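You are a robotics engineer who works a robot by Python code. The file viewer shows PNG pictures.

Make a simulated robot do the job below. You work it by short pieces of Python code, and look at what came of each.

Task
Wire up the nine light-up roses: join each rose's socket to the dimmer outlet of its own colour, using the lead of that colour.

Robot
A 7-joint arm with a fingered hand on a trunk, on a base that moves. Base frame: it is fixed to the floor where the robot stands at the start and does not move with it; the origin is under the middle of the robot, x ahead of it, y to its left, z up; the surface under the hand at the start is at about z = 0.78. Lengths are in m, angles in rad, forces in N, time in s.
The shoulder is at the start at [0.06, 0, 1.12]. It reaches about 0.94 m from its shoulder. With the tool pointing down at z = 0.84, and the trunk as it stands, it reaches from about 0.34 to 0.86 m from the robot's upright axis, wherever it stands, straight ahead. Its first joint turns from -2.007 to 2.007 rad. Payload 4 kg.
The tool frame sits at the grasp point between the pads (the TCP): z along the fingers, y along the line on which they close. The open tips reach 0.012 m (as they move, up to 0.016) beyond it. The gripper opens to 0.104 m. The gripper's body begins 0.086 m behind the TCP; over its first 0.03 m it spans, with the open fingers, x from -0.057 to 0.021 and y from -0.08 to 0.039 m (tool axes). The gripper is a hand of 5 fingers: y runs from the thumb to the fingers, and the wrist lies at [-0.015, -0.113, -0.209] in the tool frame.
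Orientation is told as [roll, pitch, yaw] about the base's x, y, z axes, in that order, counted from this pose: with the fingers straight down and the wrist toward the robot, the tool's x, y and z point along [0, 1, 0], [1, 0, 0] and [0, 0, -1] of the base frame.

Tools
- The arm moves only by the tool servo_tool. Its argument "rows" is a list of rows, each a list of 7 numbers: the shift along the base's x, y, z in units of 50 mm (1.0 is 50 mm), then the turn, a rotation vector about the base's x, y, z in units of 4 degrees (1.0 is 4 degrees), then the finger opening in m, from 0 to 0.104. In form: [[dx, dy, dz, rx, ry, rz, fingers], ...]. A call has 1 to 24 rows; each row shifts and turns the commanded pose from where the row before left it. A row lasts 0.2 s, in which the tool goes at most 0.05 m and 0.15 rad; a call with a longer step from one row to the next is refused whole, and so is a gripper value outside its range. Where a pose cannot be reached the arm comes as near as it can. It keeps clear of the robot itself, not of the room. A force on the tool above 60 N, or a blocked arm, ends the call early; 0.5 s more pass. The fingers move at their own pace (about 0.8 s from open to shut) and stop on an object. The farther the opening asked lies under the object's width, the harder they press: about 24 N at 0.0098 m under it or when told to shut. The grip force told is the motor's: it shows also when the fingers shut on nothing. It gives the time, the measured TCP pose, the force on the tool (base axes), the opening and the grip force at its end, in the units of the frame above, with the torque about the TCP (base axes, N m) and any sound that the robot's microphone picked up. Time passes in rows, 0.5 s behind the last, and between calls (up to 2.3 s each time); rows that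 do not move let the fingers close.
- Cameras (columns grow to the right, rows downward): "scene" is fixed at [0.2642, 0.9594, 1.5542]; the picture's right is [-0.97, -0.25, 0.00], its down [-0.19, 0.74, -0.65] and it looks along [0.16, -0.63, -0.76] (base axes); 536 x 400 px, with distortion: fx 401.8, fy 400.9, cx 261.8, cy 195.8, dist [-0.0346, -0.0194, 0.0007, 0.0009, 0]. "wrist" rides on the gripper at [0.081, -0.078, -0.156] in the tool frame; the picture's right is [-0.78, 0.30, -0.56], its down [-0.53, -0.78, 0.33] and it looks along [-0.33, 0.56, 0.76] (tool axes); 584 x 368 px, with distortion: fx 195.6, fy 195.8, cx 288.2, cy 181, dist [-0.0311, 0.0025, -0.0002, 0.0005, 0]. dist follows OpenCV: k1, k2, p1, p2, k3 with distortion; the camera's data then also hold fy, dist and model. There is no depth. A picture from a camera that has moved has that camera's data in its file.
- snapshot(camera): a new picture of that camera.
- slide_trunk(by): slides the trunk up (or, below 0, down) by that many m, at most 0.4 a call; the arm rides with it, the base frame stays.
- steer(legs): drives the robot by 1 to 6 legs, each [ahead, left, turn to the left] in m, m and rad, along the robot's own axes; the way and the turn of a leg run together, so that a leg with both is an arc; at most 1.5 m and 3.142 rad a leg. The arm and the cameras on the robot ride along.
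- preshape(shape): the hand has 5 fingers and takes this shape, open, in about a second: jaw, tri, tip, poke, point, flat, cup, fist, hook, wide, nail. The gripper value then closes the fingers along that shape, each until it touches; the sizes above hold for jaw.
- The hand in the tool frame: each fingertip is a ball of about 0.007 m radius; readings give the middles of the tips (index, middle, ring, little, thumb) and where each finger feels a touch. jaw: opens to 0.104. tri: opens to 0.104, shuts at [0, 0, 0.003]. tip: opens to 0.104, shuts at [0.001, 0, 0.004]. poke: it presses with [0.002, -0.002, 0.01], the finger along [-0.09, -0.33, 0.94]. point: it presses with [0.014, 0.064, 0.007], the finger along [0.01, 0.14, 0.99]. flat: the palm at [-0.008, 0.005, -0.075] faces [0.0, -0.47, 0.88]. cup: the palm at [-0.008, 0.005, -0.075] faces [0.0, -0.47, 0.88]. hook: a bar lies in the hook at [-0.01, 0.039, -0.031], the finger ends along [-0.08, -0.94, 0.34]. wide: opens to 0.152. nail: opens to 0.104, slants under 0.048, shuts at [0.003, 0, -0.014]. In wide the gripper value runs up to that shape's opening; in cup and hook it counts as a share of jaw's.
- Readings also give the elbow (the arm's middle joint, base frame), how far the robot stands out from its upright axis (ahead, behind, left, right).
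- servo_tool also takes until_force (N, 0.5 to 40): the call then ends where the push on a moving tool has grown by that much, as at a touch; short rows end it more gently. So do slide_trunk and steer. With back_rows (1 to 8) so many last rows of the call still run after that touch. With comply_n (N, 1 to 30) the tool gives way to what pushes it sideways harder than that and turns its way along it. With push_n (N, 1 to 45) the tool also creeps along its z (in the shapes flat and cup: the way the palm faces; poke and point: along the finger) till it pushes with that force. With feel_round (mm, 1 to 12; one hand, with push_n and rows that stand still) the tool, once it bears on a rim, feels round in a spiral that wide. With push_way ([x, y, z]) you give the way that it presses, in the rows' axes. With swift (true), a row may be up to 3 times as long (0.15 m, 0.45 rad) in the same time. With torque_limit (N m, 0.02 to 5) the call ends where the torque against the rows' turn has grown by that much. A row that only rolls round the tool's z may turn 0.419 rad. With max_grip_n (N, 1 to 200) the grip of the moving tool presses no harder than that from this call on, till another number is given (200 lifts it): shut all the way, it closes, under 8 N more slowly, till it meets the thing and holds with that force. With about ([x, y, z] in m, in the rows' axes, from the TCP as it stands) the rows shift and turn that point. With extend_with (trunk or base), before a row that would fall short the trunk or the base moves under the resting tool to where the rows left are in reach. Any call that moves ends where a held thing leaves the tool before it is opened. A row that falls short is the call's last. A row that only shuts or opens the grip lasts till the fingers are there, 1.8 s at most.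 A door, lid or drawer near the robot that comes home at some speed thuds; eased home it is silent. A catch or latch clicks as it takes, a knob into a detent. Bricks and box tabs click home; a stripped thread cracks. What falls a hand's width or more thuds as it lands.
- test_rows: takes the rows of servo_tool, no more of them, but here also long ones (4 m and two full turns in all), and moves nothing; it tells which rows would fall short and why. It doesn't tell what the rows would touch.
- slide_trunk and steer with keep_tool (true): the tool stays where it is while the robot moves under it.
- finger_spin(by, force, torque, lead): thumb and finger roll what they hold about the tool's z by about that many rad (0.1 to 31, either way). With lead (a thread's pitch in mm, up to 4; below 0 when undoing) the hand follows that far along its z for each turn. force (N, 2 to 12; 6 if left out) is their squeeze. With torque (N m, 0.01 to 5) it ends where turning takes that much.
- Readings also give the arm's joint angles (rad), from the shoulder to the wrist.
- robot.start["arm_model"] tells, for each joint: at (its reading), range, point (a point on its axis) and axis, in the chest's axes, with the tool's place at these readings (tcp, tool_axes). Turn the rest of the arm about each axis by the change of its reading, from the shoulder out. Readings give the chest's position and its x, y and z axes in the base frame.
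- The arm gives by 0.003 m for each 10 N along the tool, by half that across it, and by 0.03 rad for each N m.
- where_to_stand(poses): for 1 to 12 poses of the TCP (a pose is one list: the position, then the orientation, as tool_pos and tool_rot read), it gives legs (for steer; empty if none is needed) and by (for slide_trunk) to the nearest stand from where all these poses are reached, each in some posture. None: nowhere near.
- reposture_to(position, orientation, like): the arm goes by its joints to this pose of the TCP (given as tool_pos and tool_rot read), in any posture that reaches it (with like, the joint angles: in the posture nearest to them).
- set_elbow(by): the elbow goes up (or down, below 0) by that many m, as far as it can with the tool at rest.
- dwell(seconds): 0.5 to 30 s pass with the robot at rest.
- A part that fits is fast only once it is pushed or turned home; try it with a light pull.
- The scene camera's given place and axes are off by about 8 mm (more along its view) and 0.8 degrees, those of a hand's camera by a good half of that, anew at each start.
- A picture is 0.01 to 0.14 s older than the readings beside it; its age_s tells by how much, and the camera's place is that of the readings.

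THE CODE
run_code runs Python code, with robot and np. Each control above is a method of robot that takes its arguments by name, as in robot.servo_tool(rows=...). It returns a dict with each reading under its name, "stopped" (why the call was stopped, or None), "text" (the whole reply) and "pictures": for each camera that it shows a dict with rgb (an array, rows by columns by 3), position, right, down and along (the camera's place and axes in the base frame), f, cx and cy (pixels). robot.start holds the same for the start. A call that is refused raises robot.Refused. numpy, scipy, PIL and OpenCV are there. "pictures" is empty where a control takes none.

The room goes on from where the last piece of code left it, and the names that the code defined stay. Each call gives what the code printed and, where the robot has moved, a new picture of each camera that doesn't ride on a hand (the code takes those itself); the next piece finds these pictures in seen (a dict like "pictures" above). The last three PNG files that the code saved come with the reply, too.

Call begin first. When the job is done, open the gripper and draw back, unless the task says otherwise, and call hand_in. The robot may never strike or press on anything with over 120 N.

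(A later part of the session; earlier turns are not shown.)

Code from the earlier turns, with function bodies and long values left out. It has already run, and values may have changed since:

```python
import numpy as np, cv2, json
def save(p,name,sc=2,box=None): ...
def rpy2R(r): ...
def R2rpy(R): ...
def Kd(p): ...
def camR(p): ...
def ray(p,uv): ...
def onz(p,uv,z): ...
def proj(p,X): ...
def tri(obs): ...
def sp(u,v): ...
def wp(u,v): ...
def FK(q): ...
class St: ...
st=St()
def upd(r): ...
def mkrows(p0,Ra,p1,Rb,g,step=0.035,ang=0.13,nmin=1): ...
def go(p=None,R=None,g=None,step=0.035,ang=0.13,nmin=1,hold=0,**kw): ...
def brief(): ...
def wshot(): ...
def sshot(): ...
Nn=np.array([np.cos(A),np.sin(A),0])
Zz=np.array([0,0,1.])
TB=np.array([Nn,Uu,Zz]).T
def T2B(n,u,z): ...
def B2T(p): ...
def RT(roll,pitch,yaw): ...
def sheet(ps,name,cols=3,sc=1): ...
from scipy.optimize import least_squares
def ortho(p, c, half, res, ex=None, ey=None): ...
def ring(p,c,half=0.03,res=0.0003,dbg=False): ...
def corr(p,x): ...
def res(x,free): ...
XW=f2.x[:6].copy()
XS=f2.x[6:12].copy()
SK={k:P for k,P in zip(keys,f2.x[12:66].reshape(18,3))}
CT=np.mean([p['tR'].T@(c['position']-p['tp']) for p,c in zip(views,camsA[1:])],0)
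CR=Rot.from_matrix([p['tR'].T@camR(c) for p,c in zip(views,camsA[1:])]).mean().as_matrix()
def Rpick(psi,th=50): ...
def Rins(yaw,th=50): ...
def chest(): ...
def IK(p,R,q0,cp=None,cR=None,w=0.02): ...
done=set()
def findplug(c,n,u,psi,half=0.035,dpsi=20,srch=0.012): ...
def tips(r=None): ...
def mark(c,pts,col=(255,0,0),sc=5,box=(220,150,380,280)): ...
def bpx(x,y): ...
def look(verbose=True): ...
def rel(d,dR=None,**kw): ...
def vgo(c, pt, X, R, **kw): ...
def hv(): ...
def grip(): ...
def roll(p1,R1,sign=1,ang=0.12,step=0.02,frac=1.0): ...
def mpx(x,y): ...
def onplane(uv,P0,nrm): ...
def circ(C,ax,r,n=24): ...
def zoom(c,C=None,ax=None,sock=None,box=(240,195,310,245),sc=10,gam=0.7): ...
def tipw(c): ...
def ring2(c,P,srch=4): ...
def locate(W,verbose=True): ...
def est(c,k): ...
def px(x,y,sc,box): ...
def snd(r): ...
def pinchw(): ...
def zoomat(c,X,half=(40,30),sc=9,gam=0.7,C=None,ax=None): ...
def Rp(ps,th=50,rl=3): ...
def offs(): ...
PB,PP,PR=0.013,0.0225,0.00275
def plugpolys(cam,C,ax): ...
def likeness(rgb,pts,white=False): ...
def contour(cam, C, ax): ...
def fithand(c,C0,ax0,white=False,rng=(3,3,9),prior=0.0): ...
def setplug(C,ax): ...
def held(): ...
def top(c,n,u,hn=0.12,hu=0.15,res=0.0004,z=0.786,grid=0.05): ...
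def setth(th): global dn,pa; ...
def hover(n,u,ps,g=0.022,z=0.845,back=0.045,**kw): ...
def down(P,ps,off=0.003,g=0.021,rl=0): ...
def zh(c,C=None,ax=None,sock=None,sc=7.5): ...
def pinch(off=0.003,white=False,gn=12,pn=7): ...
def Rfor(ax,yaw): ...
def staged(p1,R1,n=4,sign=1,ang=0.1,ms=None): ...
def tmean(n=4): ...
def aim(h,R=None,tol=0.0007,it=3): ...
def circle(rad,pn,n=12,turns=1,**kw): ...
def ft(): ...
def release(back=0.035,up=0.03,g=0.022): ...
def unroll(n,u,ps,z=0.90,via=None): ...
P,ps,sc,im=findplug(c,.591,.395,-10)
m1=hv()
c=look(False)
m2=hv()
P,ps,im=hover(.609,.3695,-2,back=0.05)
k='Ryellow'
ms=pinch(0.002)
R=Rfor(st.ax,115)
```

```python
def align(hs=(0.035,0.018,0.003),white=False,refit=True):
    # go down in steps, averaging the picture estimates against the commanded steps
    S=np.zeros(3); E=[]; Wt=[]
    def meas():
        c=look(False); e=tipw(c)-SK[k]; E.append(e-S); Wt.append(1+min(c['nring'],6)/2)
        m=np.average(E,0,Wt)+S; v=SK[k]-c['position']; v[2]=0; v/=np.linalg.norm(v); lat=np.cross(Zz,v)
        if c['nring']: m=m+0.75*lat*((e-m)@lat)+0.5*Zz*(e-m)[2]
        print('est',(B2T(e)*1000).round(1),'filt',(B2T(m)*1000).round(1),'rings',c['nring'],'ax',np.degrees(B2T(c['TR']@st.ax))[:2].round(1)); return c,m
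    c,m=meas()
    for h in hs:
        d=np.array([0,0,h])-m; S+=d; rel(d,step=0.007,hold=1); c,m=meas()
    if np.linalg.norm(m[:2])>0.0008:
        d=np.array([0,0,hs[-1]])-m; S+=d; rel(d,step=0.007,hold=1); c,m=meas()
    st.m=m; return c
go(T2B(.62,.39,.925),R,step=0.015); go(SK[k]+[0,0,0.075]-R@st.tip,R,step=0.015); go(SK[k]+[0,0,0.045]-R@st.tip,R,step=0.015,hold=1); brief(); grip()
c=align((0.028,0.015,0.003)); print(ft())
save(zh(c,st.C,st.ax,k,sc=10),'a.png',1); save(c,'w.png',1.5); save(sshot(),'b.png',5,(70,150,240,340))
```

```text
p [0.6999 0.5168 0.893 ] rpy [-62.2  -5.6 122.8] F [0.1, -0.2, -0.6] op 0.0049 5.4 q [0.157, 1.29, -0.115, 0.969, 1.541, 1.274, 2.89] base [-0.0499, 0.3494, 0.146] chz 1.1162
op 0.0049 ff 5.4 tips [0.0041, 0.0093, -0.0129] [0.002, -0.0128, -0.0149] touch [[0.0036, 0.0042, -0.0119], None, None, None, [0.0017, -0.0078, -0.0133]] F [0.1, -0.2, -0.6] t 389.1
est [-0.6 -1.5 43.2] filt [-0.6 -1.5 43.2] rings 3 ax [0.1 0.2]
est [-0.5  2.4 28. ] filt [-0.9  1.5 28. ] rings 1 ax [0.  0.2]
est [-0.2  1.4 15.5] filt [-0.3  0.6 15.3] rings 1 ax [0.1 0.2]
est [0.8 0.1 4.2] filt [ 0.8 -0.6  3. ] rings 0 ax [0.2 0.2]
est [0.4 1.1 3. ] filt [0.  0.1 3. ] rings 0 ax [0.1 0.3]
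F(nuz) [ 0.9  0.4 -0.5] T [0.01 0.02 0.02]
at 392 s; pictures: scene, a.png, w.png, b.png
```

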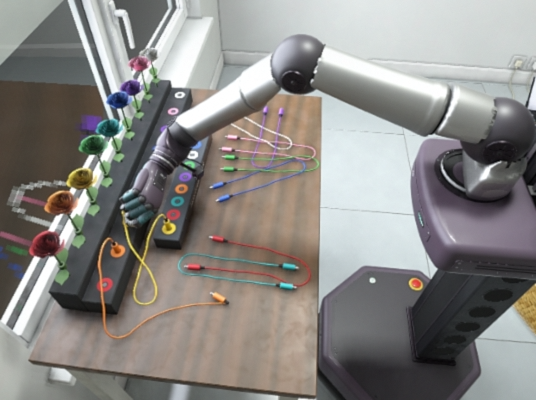

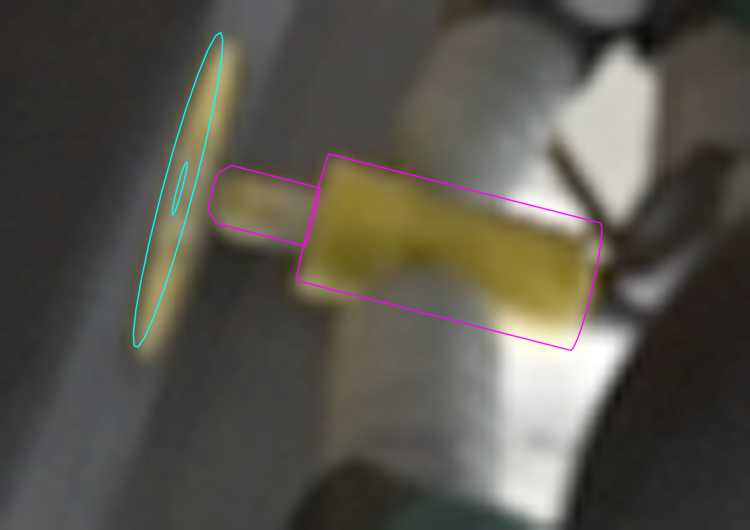

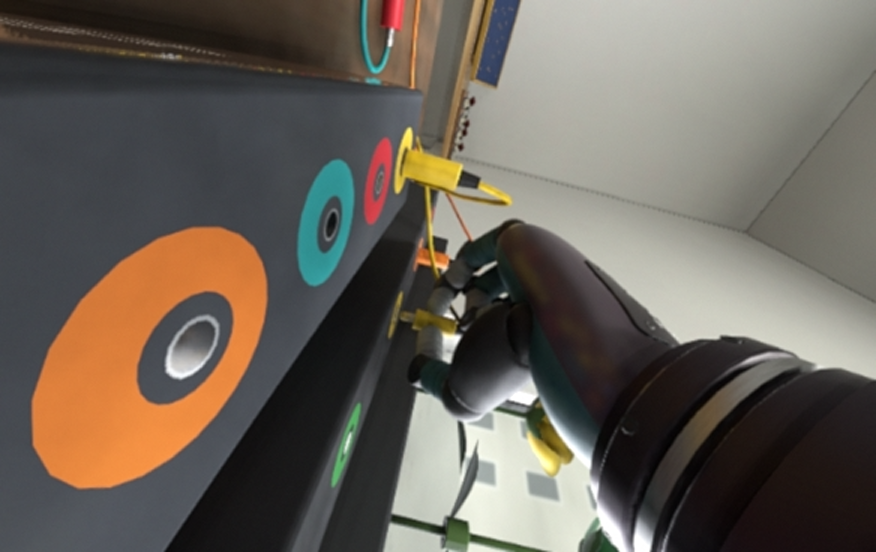

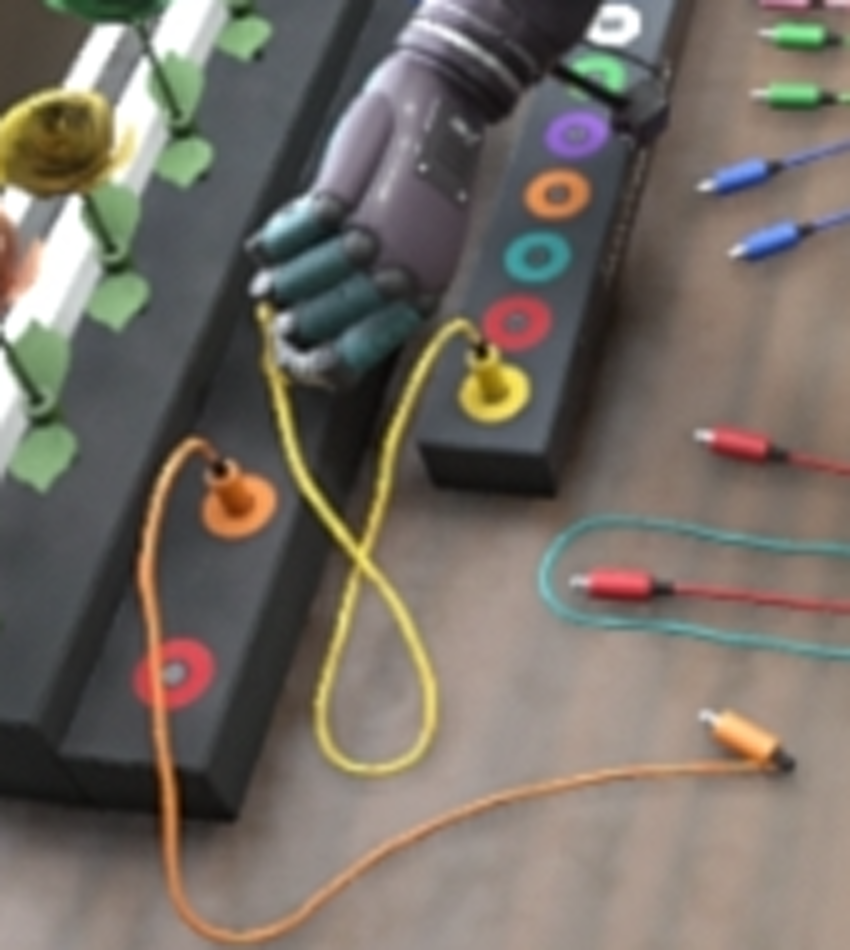

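```python
print(B2T(c['position']))
def heard(r): return [l for l in r['text'].split('\n') if l.startswith('heard')]
def depth(): return (st.p+st.R@st.tip-SK[k])[2]*1000
def seat(steps=((4,12),(9,16),(14,20),(16,22),(18,22),(20,24)),touch=True):
    ms=[]; snapped=False
    if touch:
        r=rel([0,0,-0.010],step=0.001,until_force=2.2); print('touch',round(depth(),1),ft()); ms.append(zh(wshot()))
    for pn,gn in steps:
        if not held(): print('LOST'); break
        if pn>5:
            F=np.array(st.r.get('mean force',st.r['wrist_force'])); F[2]=0
            if np.linalg.norm(F)>1.0: 
                r=rel(np.clip(F*0.0007,-0.002,0.002),nmin=2,hold=2,push_n=pn,push_way=[0,0,-1],max_grip_n=gn)
                if any('snap' in h for h in heard(r)): snapped=True; break
        r=circle(0.0013 if pn<5 else 0.0018,pn,n=10,max_grip_n=gn); print(pn,'depth',round(depth(),1),ft(),r['opening'],r['finger_force'],heard(r))
        if any('snap' in h for h in heard(r)): snapped=True; break
        if pn<5: ms.append(zh(wshot()))
    if snapped:
        r=go(nmin=6,push_n=13,push_way=[0,0,-1]); print('home',round(depth(),1),ft(),heard(r))
    ms.append(zh(wshot())); return snapped,ms
ok,ms=seat(); print(ok); sheet(ms,'a.png',3)
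```

```text
[0.6356 0.2675 0.8453]
STOPPED: stopped in row 9: the force on the tool changed by as much as was asked; the commanded pose now lies on the row's line, as far along as the tool got
touch -2.3 F(nuz) [ 0.4 -0.8 -0.2] T [-0.01  0.01  0.  ]
4 depth -3.7 F(nuz) [0.1 0.2 3.9] T [-0.04  0.03  0.01] 0.0038 11.8 []
9 depth -6.6 F(nuz) [-1.1  0.3  8.8] T [-0.08  0.06 -0.02] 0.0039 15.7 []
14 depth -8.5 F(nuz) [-0.6 -0.1 13.8] T [-0.11  0.16 -0.02] 0.0047 19.7 []
16 depth -8.6 F(nuz) [ 0.7 -0.3 15.5] T [-0.09  0.19  0.03] 0.0047 22.0 []
18 depth -11.0 F(nuz) [-1.5 -1.  16.9] T [-0.11  0.17  0.01] 0.0047 21.8 []
20 depth -11.4 F(nuz) [-0.2  0.4 19.6] T [-0.1   0.18  0.01] 0.0046 24.2 []
False
at 415 s; pictures: scene, a.png
```

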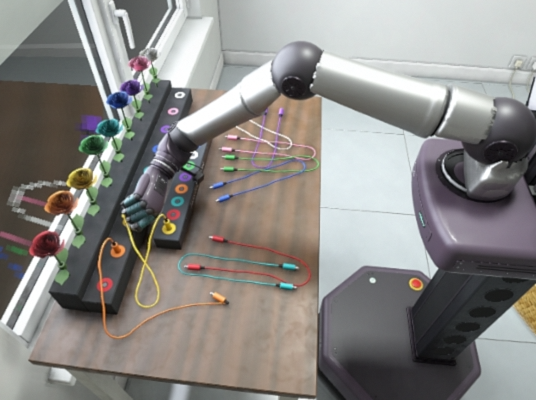

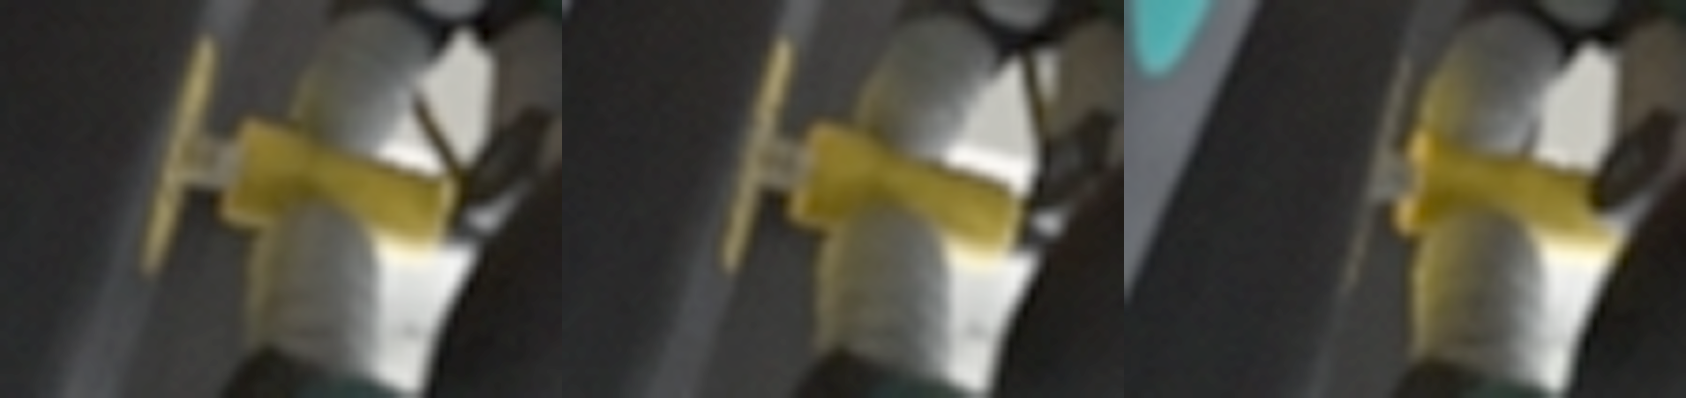

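```python
def hdir():
    h=-st.R[:,2].copy(); h[2]=0; return h/np.linalg.norm(h)
ms=[]; h=hdir()
r=go(nmin=6,push_n=13,push_way=[0,0,-1]); print(ft(),heard(r))
for d in (0.002,0.002):
    r=rel(d*h,nmin=3,hold=4,push_n=15,push_way=[0,0,-1]); print(round(depth(),1),ft(),heard(r)); ms.append(zh(wshot()))
    if heard(r): break
grip(); sheet(ms,'a.png',2); save(sshot(),'b.png',10,(105,180,175,245))
```

```text
F(nuz) [ 1.3  0.2 15.2] T [-0.11  0.14  0.02] []
-11.4 F(nuz) [ 3.4  0.6 14.6] T [-0.07  0.15  0.02] []
-11.5 F(nuz) [ 5.6  2.1 14.8] T [-0.06  0.13  0.01] []
op 0.0033 ff 23.8 tips [0.004, 0.0083, -0.0127] [-0.0028, -0.0116, -0.0163] touch [[0.0019, 0.0041, -0.0123], None, None, None, [-0.0015, -0.0075, -0.0123]] F [5.26, 2.83, 14.81] t 419.6
at 420 s; pictures: scene, a.png, b.png
```

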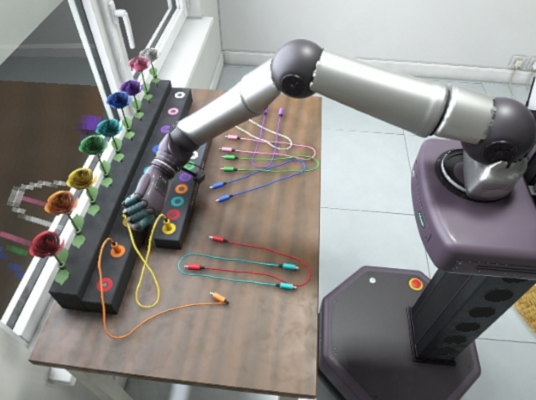

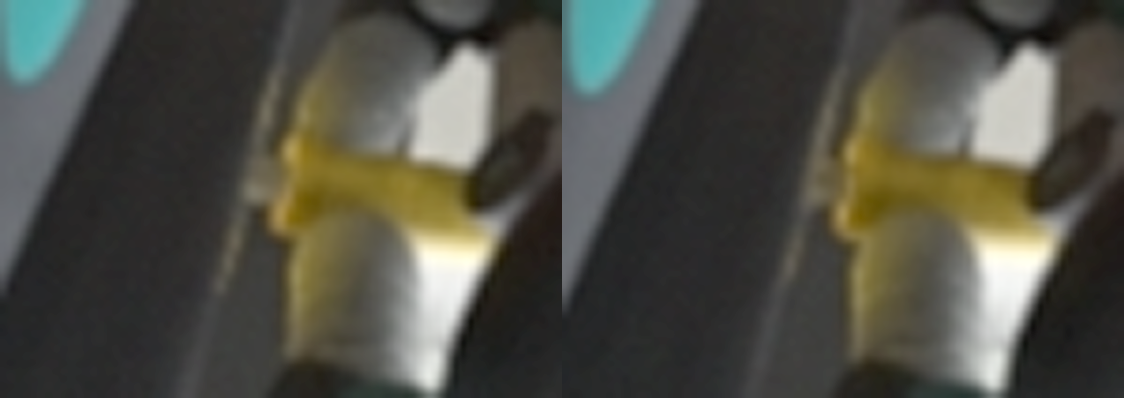

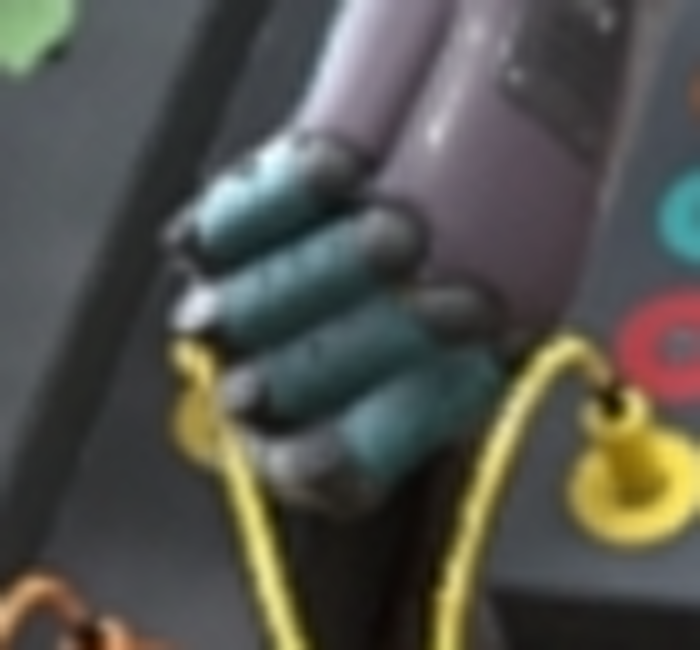

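```python
rel(-0.0035*h,nmin=3,hold=2,push_n=6,push_way=[0,0,-1],max_grip_n=12)
go(nmin=6,push_n=1.5,push_way=[0,0,-1]); print(ft()); go(g=0.022,nmin=2,hold=1); print(ft(),st.r.get('touch'))
rel(0.004*h+[0,0,0.004],step=0.003); 
R=Rins(115,50); X=SK[k]+[0,0,0.028]+0.012*h
go(X-R@st.G,R,step=0.004,ang=0.06,hold=1); c=look(); brief()
sheet([zoomat(c,SK[k]+[0,0,.012]),zoomat(c,SK[k]+[0,0,.012],C=SK[k]+[0,0,PB+0.0035],ax=-Zz)],'a.png',2); save(sshot(),'b.png',10,(105,180,175,245))
```

```text
F(nuz) [ 0.4 -1.1  3.2] T [0.   0.01 0.  ]
F(nuz) [ 0.1 -0.5  0.6] T [-0.01  0.01  0.02] [None, [-0.0133, 0.0014, -0.0243], None, None, None]
p [0.6918 0.5104 0.8477] rpy [-52.5  -1.4 123. ] F [-0.3, -0.5, -0.1] op 0.0227 0.0 q [0.059, 1.342, -0.3, 0.916, 1.545, 1.276, 3.011] base [-0.0499, 0.3494, 0.146] chz 1.1164
at 427 s; pictures: scene, a.png, b.png
```

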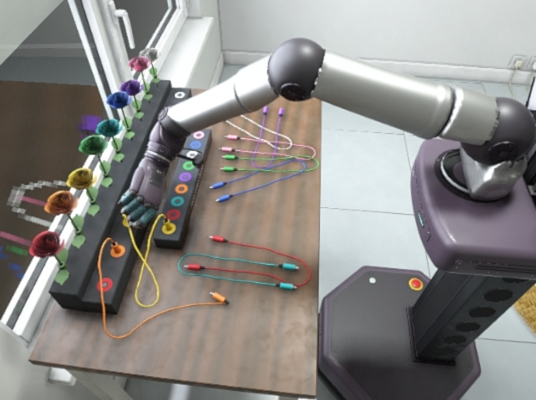

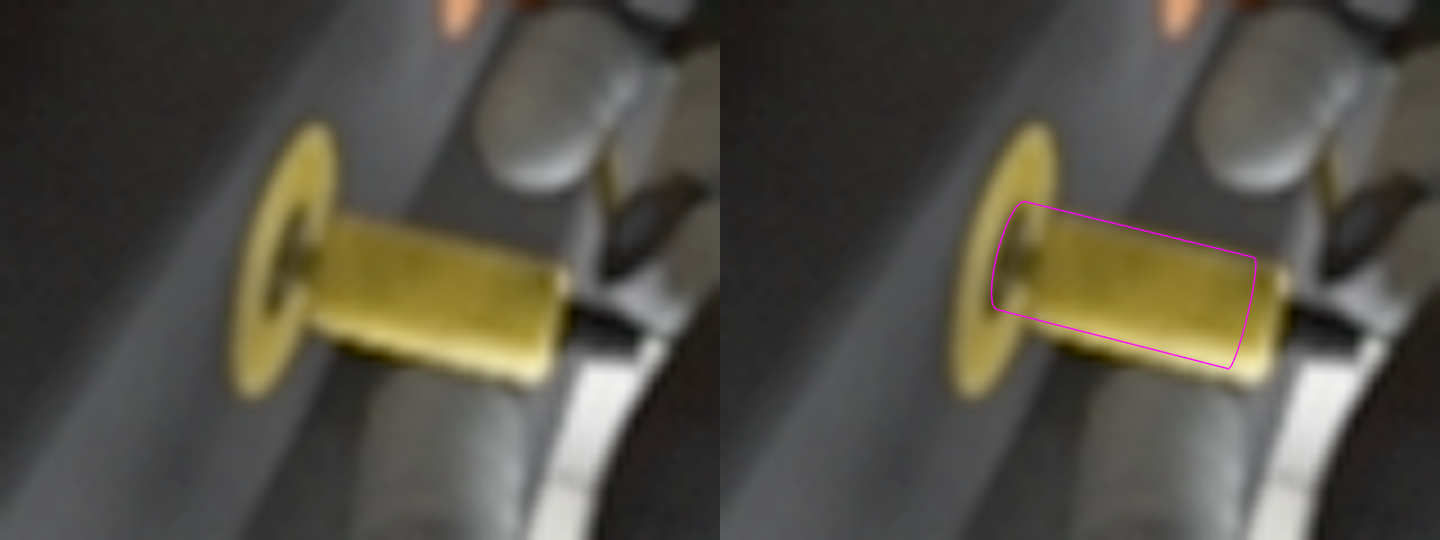

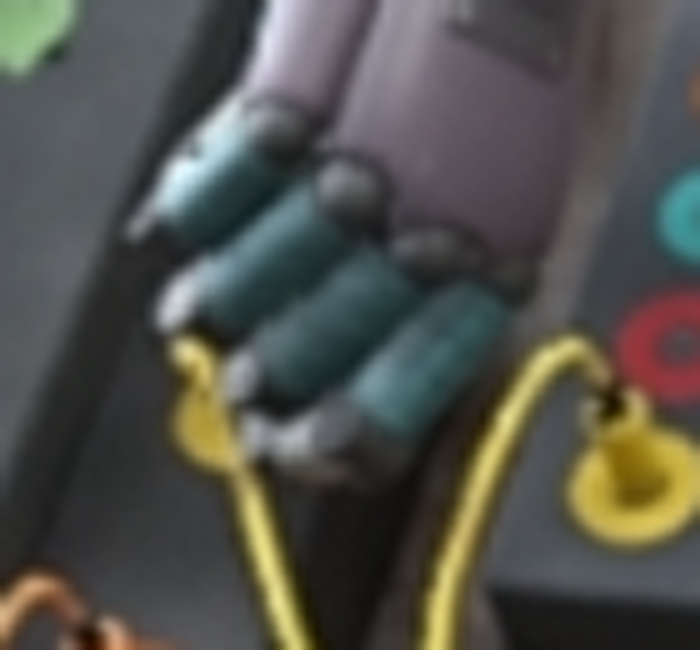

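```python
s_=corr(sshot(),XS)
u,v=proj(c,SK[k]+[0,0,.012])[0].round().astype(int); bx=(u-40,v-30)
print(B2T(tri([(s_,px(186,352,10,(105,180))),(c,px(640,345,9,bx))])-SK[k])*1000, B2T(onz(c,[px(287,260,9,bx)],SK[k][2])[0]-SK[k])*1000, ring2(c,SK[k]))
for kk,hh in (('Ryellow',.039),('Dyellow',.035),('Dyellow',0)): print(kk,(proj(s_,SK[kk]+[0,0,hh])[0]-[105,180]+.5)*10)
print(B2T(c['TP']+c['TR']@st.G-SK[k])*1000, B2T(st.p+st.R@st.G-SK[k])*1000)
```

```text
[ 3.2918  8.5975 39.1465] [8.9562 9.3309 0.    ] {'uv': array([267.554 , 211.4959]), 'd': array([3.0642, 1.4525]), 'sc': np.float64(0.8660773990784111), 'rms': np.float64(0.20189390139612384), 'con': np.float64(107.69275626925803)}
Ryellow [201.5977 306.1294]
Dyellow [610.8528 391.9801]
Dyellow [639.0493 485.6258]
[-7.6721 -2.4994 27.9552] [-10.4958  -3.7208  26.0362]
at 427 s; pictures: none, as the robot has not moved
```

```python
def plug_from_px(c,uv_front,uv_rear):
    v=SK[k]-c['position']; v[2]=0; v/=np.linalg.norm(v); out=[]
    for uv in (uv_front,uv_rear):
        d=ray(c,uv)[0]; out.append(c['position']+d*((SK[k]-c['position'])@v)/(d@v))
    return np.array(out)
Q=plug_from_px(c,px(318,272,9,bx),px(556,328,9,bx)); print(B2T(Q-SK[k])*1000)
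X=Q[1]-[0,0,0.007]; R=Rins(115,62); Gc=st.G+[0,-0.0015,0]
vgo(c,Gc,X+0.005*h+[0,0,.002],R,step=0.004,ang=0.05); rel(-0.005*h-[0,0,.002],step=0.002,hold=1); c=look(False); ms=[zh(c)]; print(ft(),st.r.get('touch'))
go(g=0,nmin=3,max_grip_n=8); grip(); print(offs(),ft()); ms.append(zh(wshot())); sheet(ms,'a.png',2,1.2)
```

```text
[[ 0.8133 -0.7023  6.9601]
 [ 0.5371 -0.4638 33.4975]]
F(nuz) [ 0.1 -0.4 -0.2] T [-0.02  0.   -0.01] None
op 0.0062 ff 7.9 tips [0.0053, 0.0091, -0.0122] [0.0035, -0.0119, -0.0158] touch [[0.0063, 0.0052, -0.0097], None, None, None, [0.0017, -0.0073, -0.0131]] F [-0.35, 0.87, 0.49] t 431.4
[1.7 3.2] F(nuz) [-0.2  0.9  0.5] T [0.04 0.02 0.  ]
at 431 s; pictures: scene, a.png
```

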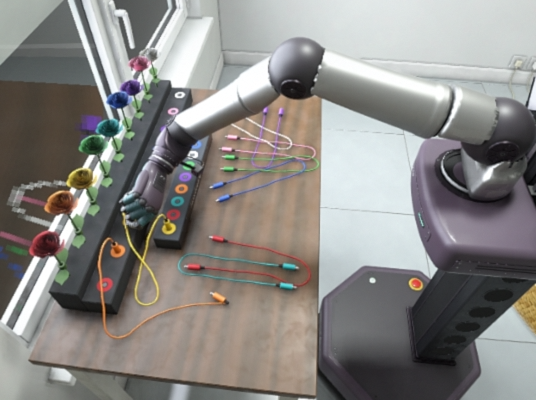

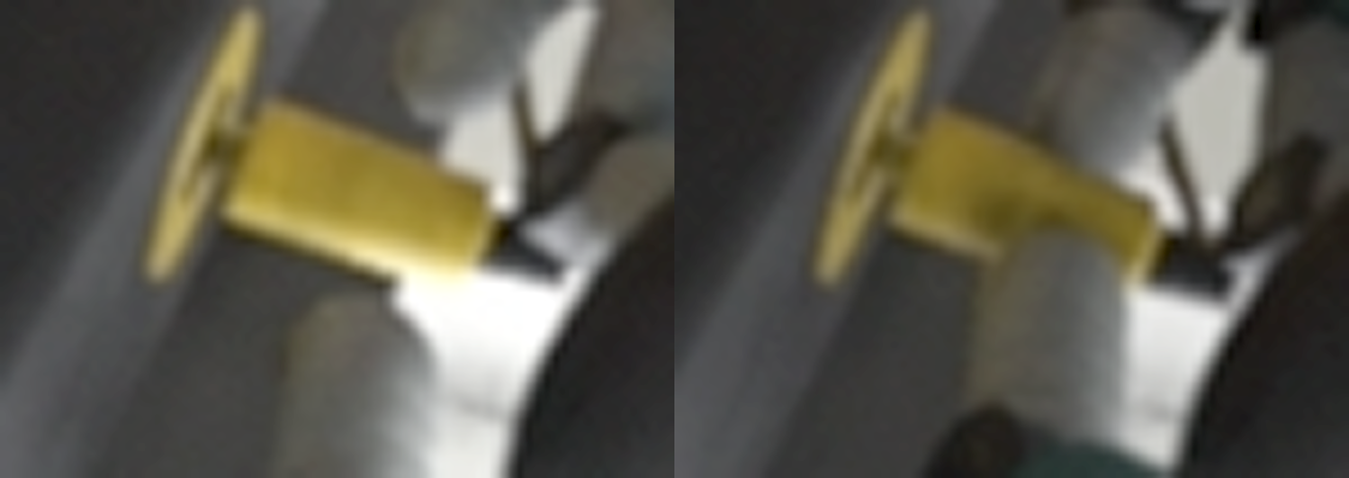

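```python
ms=[]
for pn,gn in ((8,16),(13,20),(16,22),(19,24)):
    F=np.array(st.r.get('mean force',st.r['wrist_force'])); F[2]=0
    r=rel(np.clip(F*0.0007,-0.002,0.002) if np.linalg.norm(F)>0.8 else np.zeros(3),nmin=3,hold=6,push_n=pn,push_way=[0,0,-1],max_grip_n=gn)
    print(pn,round(depth(),1),ft(),heard(r)); grip(); ms.append(zh(wshot()))
    if heard(r) or not held(): break
sheet(ms,'a.png',2)
```

```text
8 -1.0 F(nuz) [-0.5  1.8  7.4] T [-0.    0.11 -0.01] []
op 0.0059 ff 15.9 tips [0.003, 0.009, -0.0129] [0.0027, -0.0117, -0.0163] touch [[0.0041, 0.0051, -0.0104], None, None, None, [0.0016, -0.0072, -0.0123]] F [-0.71, 1.71, 7.38] t 433.4
13 -2.1 F(nuz) [-0.9  0.8 12.3] T [-0.02  0.14  0.  ] []
op 0.0055 ff 19.8 tips [0.004, 0.0093, -0.0127] [0.0003, -0.0122, -0.0157] touch [[0.0033, 0.0047, -0.0105], None, None, None, [0.0032, -0.0066, -0.0104]] F [-1.03, 0.68, 12.32] t 435.4
16 -6.2 F(nuz) [-0.5 -0.9 13.4] T [-0.07  0.18  0.  ] ['heard: snap']
op 0.0054 ff 21.7 tips [0.0021, 0.0085, -0.013] [0.0001, -0.0112, -0.0162] touch [[0.0023, 0.0045, -0.0105], None, None, None, [0.0021, -0.0073, -0.0112]] F [-0.35, -1.01, 13.42] t 437.4
at 437 s; pictures: scene, a.png
```

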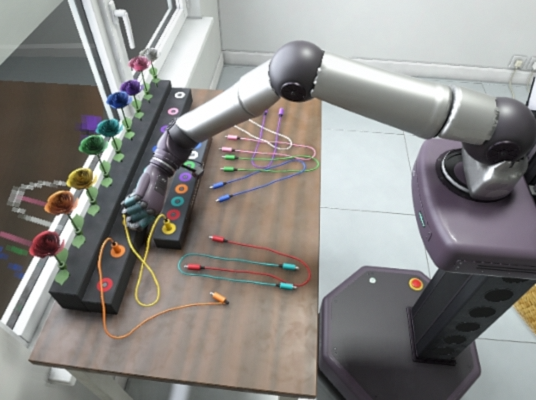

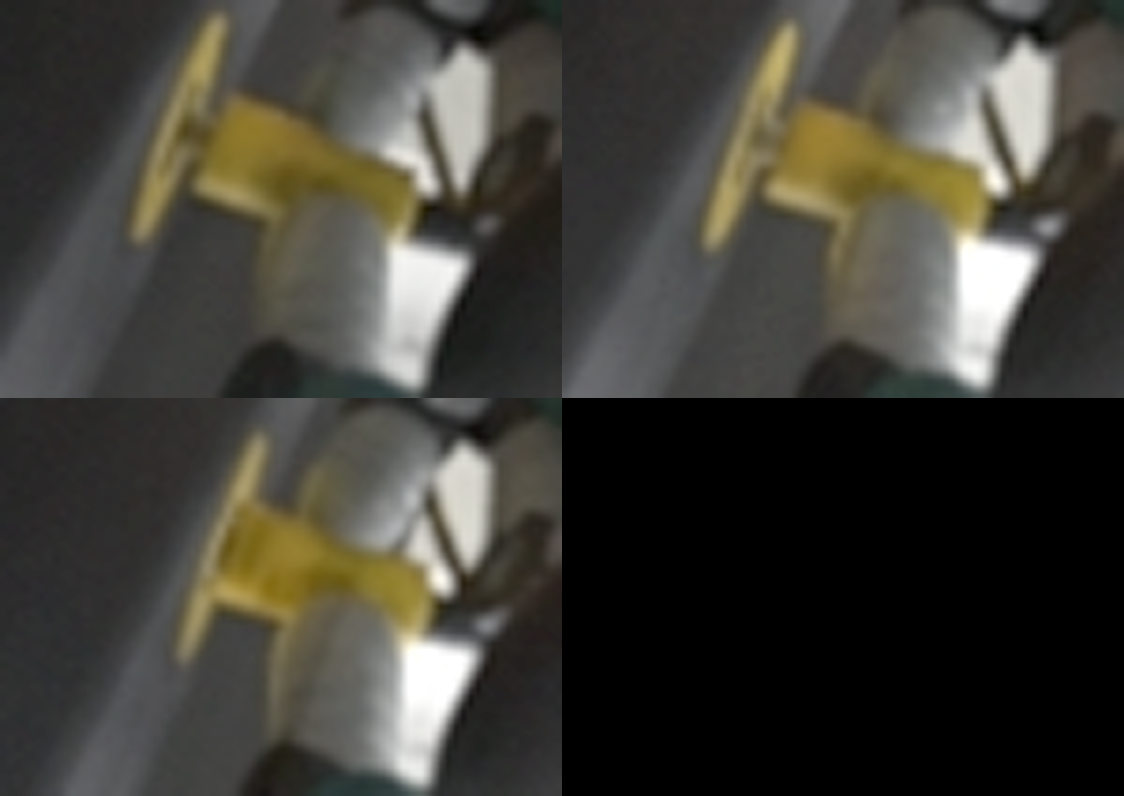

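```python
r=go(nmin=8,push_n=16,push_way=[0,0,-1]); print(round(depth(),1),ft(),heard(r))
c=release(up=0.04); m=zoomat(c,SK[k]+[0,0,.012])
save(m,'a.png',0.8)
unroll(.52,.40,0,via=(.66,.37,.95))
R=Rp(0,st.th,0)[0]; go(T2B(.50,.42,.90)-R@st.G,R,hold=1); c=look(); brief()
save(top(c,.55,.46,0.13,0.16,0.0004),'b.png',1); save(sshot(),'c.png',3,(20,140,340,400))
```

```text
-6.2 F(nuz) [-1.5 -1.5 15.9] T [-0.05  0.18  0.  ] []
rel F(nuz) [ 0.2 -0.8  1.1] T [ 0.01 -0.01 -0.04] None
F(nuz) [-0.7  0.   0.4] T [ 0.01 -0.04 -0.03]
loc 6 [ 0.4  0.2  0.4  0.9  1.4 -0.6] rms 0.04
p [0.4387 0.4868 0.887 ] rpy [ 28.    0.  -81.6] F [-0.2, 0.0, -0.3] op 0.0224 0.1 q [-1.283, 1.052, -0.986, 2.0, 0.059, 0.429, 2.299] base [-0.0499, 0.3494, 0.146] chz 1.1165
at 452 s; pictures: scene, a.png, b.png, c.png
```

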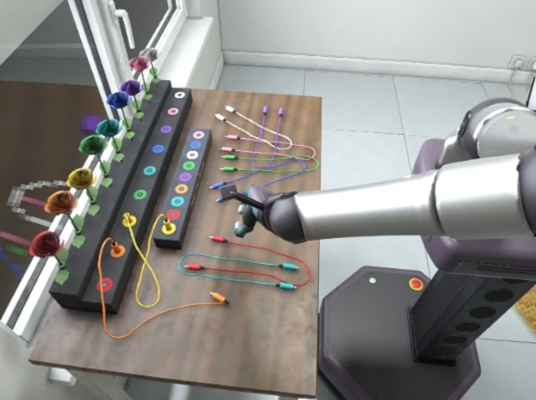

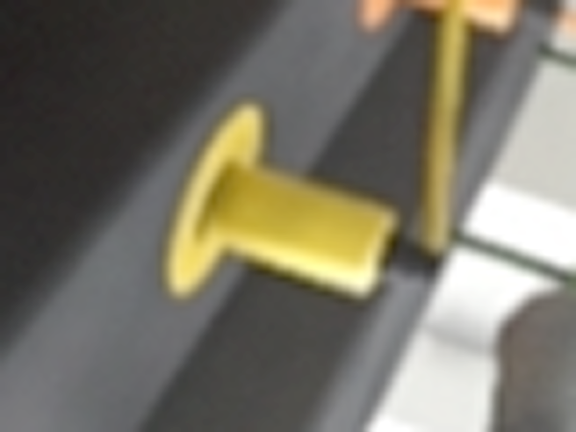

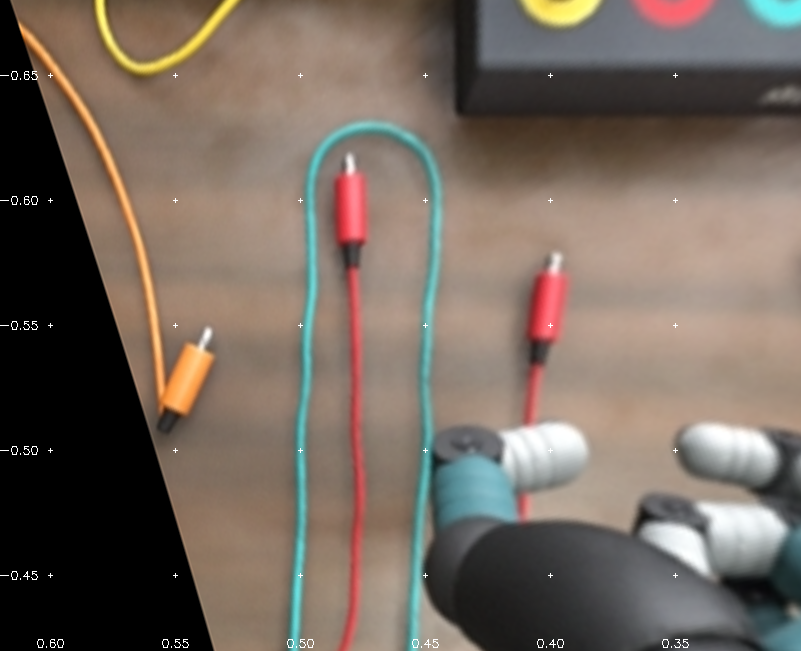

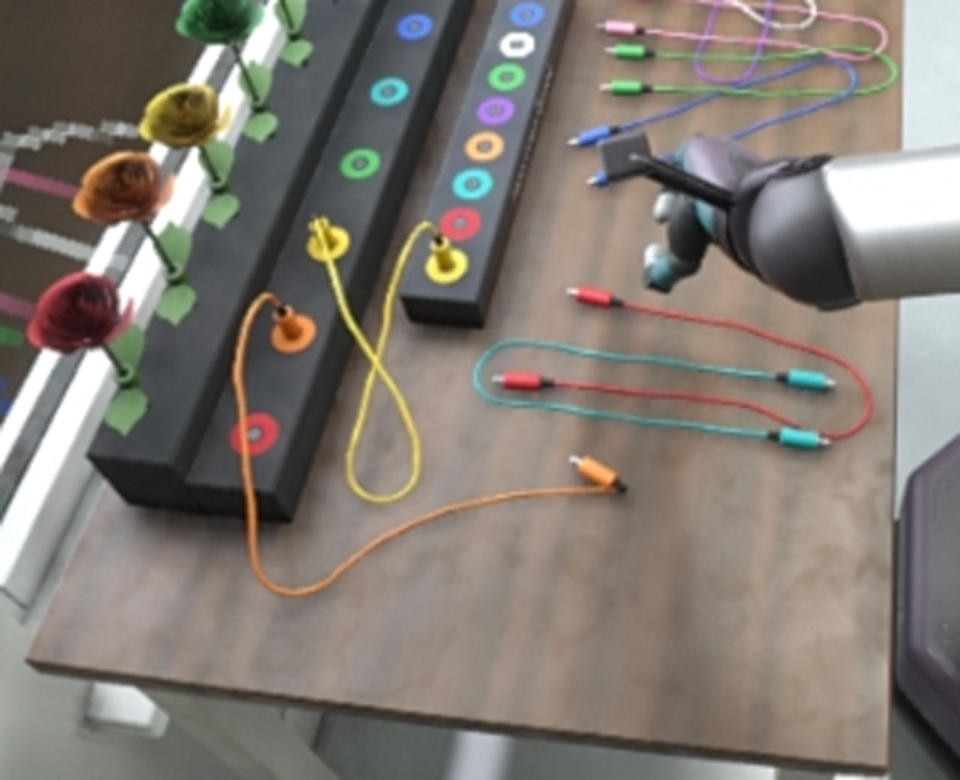

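```python
def locate(W,verbose=True):
    c0=corr(W,XW); c=c0; ob=[]
    for kk,P in SK.items():
        if kk in done: continue
        d=P-c['position']; dist=np.linalg.norm(d)
        if d@c['along']<0.45*dist or dist>0.45 or -d[2]/dist<0.09: continue
        r_=ring2(c,P,5)
        if r_ and r_['sc']>0.8 and r_['con']>45 and r_['rms']<(0.2 if kk==k else 0.11) and np.abs(r_['d']).max()<5: ob.append((kk,r_['uv'],r_))
    c['ob']=ob
    if ob:
        P=np.array([SK[o[0]] for o in ob]); U=np.array([o[1] for o in ob]); sg=np.array([max(0.12,2.2*o[2]['rms']) for o in ob])[:,None]
        f=least_squares(lambda e:np.r_[((proj(corr(c0,e),P)-U)/sg).ravel(),e[:3]/0.0013,e[3:]/0.002],np.zeros(6),loss='soft_l1',f_scale=1.5)
        c=corr(c0,f.x); c['res']=f.fun[:-6].reshape(-1,2)*sg
        if verbose: print('loc',len(ob),(f.x*1000).round(1),'rms',np.sqrt(np.mean(c['res']**2)).round(2))
    c['TR']=camR(c)@CR.T; c['TP']=c['position']-c['TR']@CT; c['nring']=len(ob); c['raw']=W
    return c
def staged(p1,R1,n=3,sign=1,ang=0.11,ms=None):
    for i in range(n):
        if not held(): print('LOST at stage',i); return False
        roll(p1,R1,frac=1/(n-i),ang=ang,sign=sign,step=0.015); print(st.r['opening'],st.r['finger_force'],offs(),end=' | ')
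    print(); return held()
def carry(yaw,lift,mid,ms,zc=0.07,sign=1,hs=(0.028,0.015,0.003),white=False):
    if not held(): print('NOT HELD'); return False
    go(T2B(*lift),step=0.008); c=look(False); C,ax=fithand(c,st.C,st.ax,white,rng=(2,2,6)); setplug(C,ax); ms.append(zh(c,C,ax))
    R=Rfor(st.ax,yaw)
    if not staged(T2B(*mid),R,sign=sign): return False
    go(SK[k]+[0,0,zc]-R@st.tip,R,step=0.015)
    if not held(): print('LOST'); return False
    go(SK[k]+[0,0,0.042]-R@st.tip,R,step=0.012,hold=1); brief(); ms.append(zh(wshot(),st.C,st.ax))
    if not held(): print('LOST'); return False
    c=align(hs); print(ft(),'cam',B2T(c['position'])); return True
def show(ms):
    c=st.c; sheet(ms,'a.png',4,0.7); save(zh(c,st.C,st.ax,k,sc=10),'b.png',1); save(zoomat(corr(sshot(),XS),SK[k]-0.05*Nn,half=(90,75),sc=4,gam=1),'c.png',1)
k='Dred'
P,ps,im=hover(.557,.401,-8)
down(P,ps,off=0.0055); ms=pinch(0.0055)
ok=carry(125,(.56,.395,.825),(.59,.37,.885),ms,zc=0.055); show(ms)
```

```text
plug [0.5575 0.4012 0.786 ] -9.0 3208
STOPPED: stopped in row 12: the force on the tool changed by as much as was asked; the commanded pose now lies on the row's line, as far along as the tool got
down [-5.7444 -0.0975  2.1904] [None, None, None, None, [-0.0018, -0.0213, -0.0079]]
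op 0.0077 ff 12.4 tips [0.0043, 0.0086, -0.0149] [0.0034, -0.0124, -0.0156] touch [[0.0019, 0.007, -0.0121], None, None, None, [0.0034, -0.0086, -0.0139]] F [0.42, -0.48, 5.93] t 462.3
z 0.7866
fit [ 0.21 -0.91 -1.17] 0.68 C [  7.8  -1.9 -11.3] ax [ 0.883 -0.02   0.469]
op 0.0071 ff 5.7 tips [0.0039, 0.0094, -0.0129] [0.0029, -0.0129, -0.016] touch [[0.0035, 0.0039, -0.0128], None, None, None, [0.0039, -0.0072, -0.0137]] F [0.0, 0.0, -0.5] t 463.7
[0.3 1.6]
fit [ 0.49 -0.43 -4.14] 0.7 C [  8.2  -2.4 -11.1] ax [ 0.879 -0.093  0.467]
fit [-0.07  0.03  1.25] 0.73 C [  8.1  -2.3 -11.1] ax [ 0.881 -0.071  0.468]
0.0071 5.2 [0.6 1.5] | 0.0072 6.1 [1.1 0.8] | 0.0072 5.4 [1.9 2.5] | 
p [0.6154 0.4692 0.8856] rpy [-62.3  -4.1 133. ] F [0.1, 0.7, -0.6] op 0.0072 5.3 q [0.216, 1.204, -0.178, 1.196, 1.428, 1.477, 2.676] base [-0.0499, 0.3494, 0.146] chz 1.1172
est [ 0.2 -0.6 43.1] filt [ 0.2 -0.6 43.1] rings 4 ax [0.3 0.2]
est [ 0.8  1.  28. ] filt [ 0.5  0.5 28. ] rings 4 ax [0.4 0.1]
est [-0.9  0.5 15.8] filt [-0.7  0.4 15.5] rings 3 ax [0.3 0.1]
est [-0.5 -0.5  3. ] filt [-0.1 -0.1  2.9] rings 2 ax [0.2 0.1]
F(nuz) [ 0.   0.  -0.3] T [ 0.    0.   -0.02] cam [0.5733 0.2086 0.842 ]
at 480 s; pictures: scene, a.png, b.png, c.png
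```

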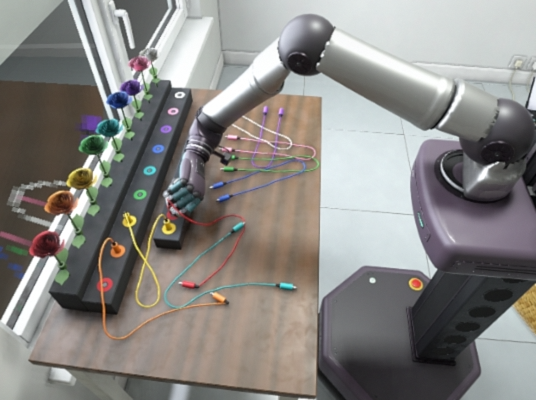

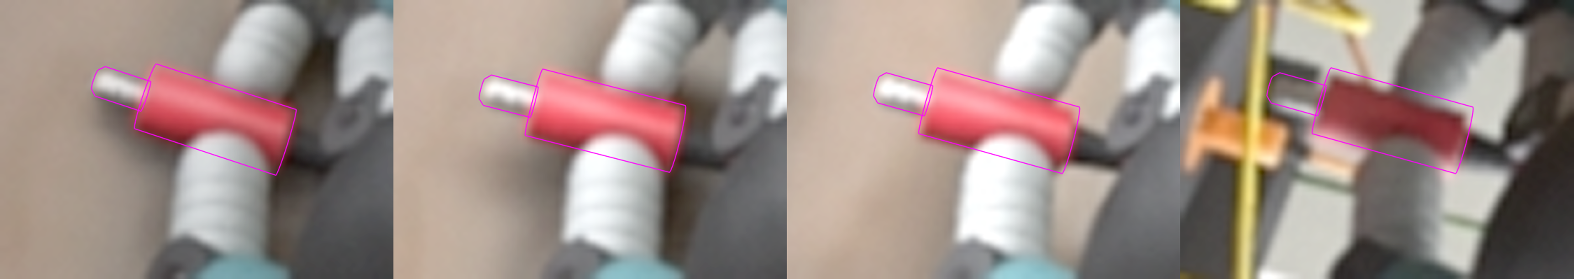

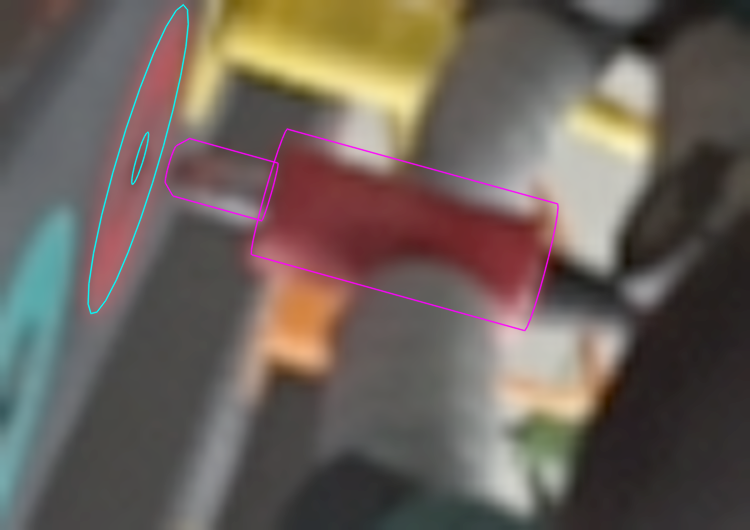

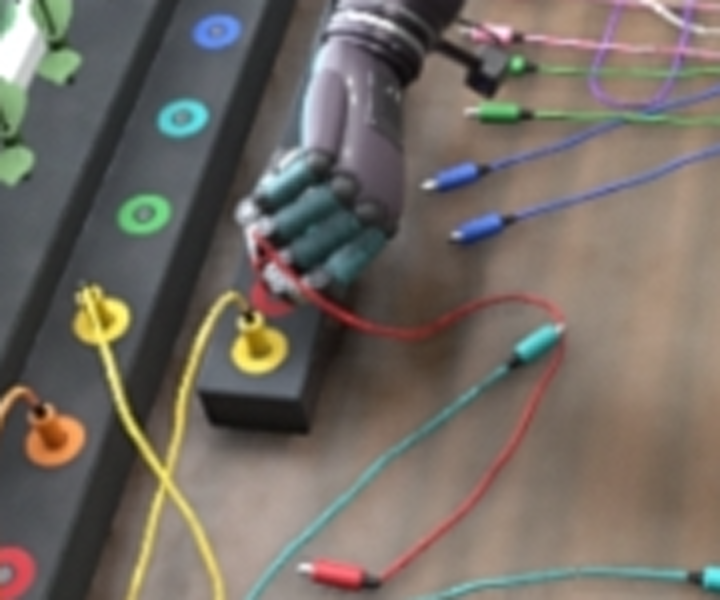

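```python
def seat(touch=True,steps=((8,16),(13,20),(16,22),(18,24)),circ=True):
    ms=[]; snapped=False
    if touch:
        r=rel([0,0,-0.010],step=0.001,until_force=2.2); print('touch',round(depth(),1),ft()); ms.append(zh(wshot()))
    if circ and held():
        r=circle(0.0013,3.5,n=10,max_grip_n=12); print('circ',round(depth(),1),ft(),offs()); ms.append(zh(wshot()))
    for pn,gn in steps:
        if not held(): print('LOST'); break
        F=np.array(st.r.get('mean force',st.r['wrist_force'])); F[2]=0
        r=rel(np.clip(F*0.0007,-0.002,0.002) if np.linalg.norm(F)>0.8 else np.zeros(3),nmin=3,hold=6,push_n=pn,push_way=[0,0,-1],max_grip_n=gn)
        print(pn,round(depth(),1),ft(),r['opening'],r['finger_force'],heard(r))
        if any('snap' in h for h in heard(r)): snapped=True; break
    if snapped:
        r=go(nmin=8,push_n=15,push_way=[0,0,-1]); print('home',round(depth(),1),ft(),heard(r))
    ms.append(zh(wshot())); return snapped,ms
ok,ms=seat(); print(ok); sheet(ms,'a.png',3)
```

```text
STOPPED: stopped in row 9: the force on the tool changed by as much as was asked; the commanded pose now lies on the row's line, as far along as the tool got
touch -1.7 F(nuz) [-0.4  0.2  1. ] T [0.01 0.02 0.  ]
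circ -3.3 F(nuz) [ 0.6 -0.7  3. ] T [-0.07  0.04  0.06] [2.9 2.3]
8 -6.9 F(nuz) [ 0.6 -0.1  6.9] T [-0.02  0.04  0.01] 0.0049 16.3 []
13 -8.6 F(nuz) [-0.3  0.7 10.8] T [-0.06  0.11 -0.02] 0.0049 19.9 []
16 -9.4 F(nuz) [-0.4 -0.3 14.8] T [-0.07  0.11 -0.03] 0.0048 22.1 []
18 -10.0 F(nuz) [-0.3 -0.2 17. ] T [-0.14  0.15 -0.01] 0.0048 24.5 []
False
at 493 s; pictures: scene, a.png
```

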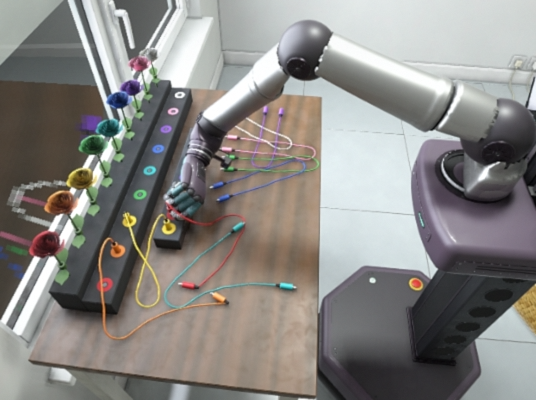

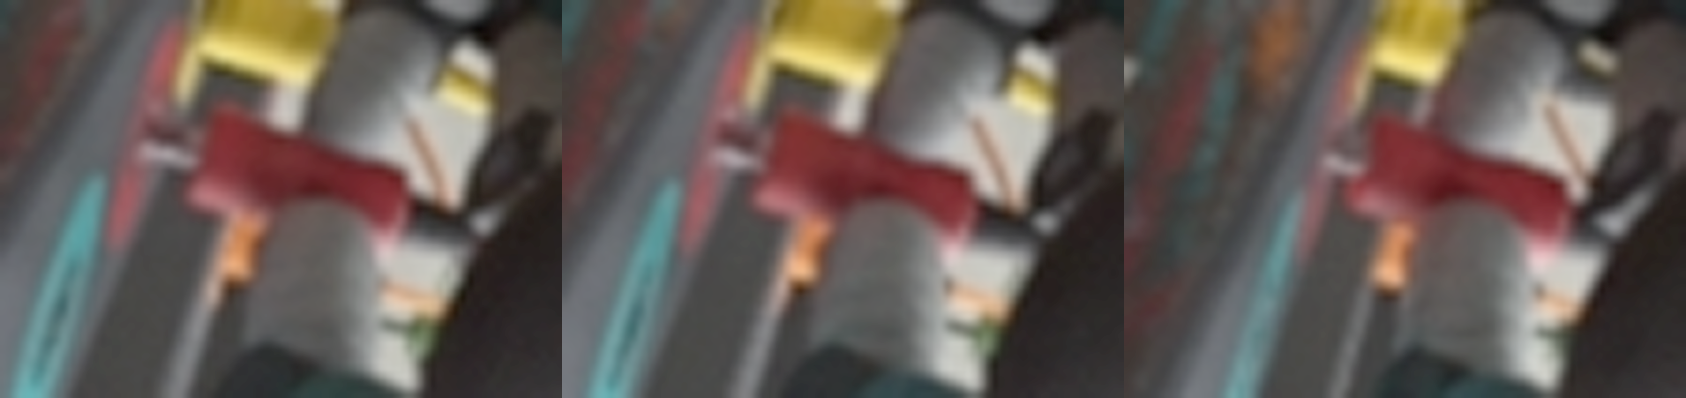

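```python
def rock(pn=17,amp=0.0016,order=('-y','h','y','-h'),gn=24):
    h=hdir(); y=st.R[:,1].copy(); y[2]=0; y/=np.linalg.norm(y); D={'h':h,'-h':-h,'y':y,'-y':-y}; cur=np.zeros(3)
    for o in order:
        t=D[o]*amp; r=rel(t-cur,nmin=3,hold=3,push_n=pn,push_way=[0,0,-1],max_grip_n=gn); cur=t; print(o,round(depth(),1),ft(),r['opening'],heard(r))
        if any('snap' in x for x in heard(r)): return True
        if not held(): return False
    r=rel(-cur,nmin=3,hold=2,push_n=pn,push_way=[0,0,-1]); return any('snap' in x for x in heard(r))
ok=rock(); print(ok); grip(); save(zh(wshot()),'a.png',1)
```

```text
-y -10.1 F(nuz) [-1.9  1.2 16.7] T [-0.07  0.13 -0.02] 0.0048 []
h -9.7 F(nuz) [ 0.9  1.5 16.4] T [-0.06  0.17 -0.04] 0.0048 []
y -9.9 F(nuz) [ 0.6 -1.5 16.6] T [-0.12  0.14  0.02] 0.0043 []
-h -10.1 F(nuz) [-3.2 -2.  16.7] T [-0.12  0.18 -0.01] 0.005 []
False
op 0.0046 ff 23.4 tips [0.0041, 0.0085, -0.0129] [-0.0017, -0.0117, -0.0161] touch [[0.002, 0.0051, -0.0104], None, None, None, [0.0013, -0.0068, -0.0119]] F [-0.76, -0.82, 16.68] t 500.2
at 500 s; pictures: scene, a.png
```

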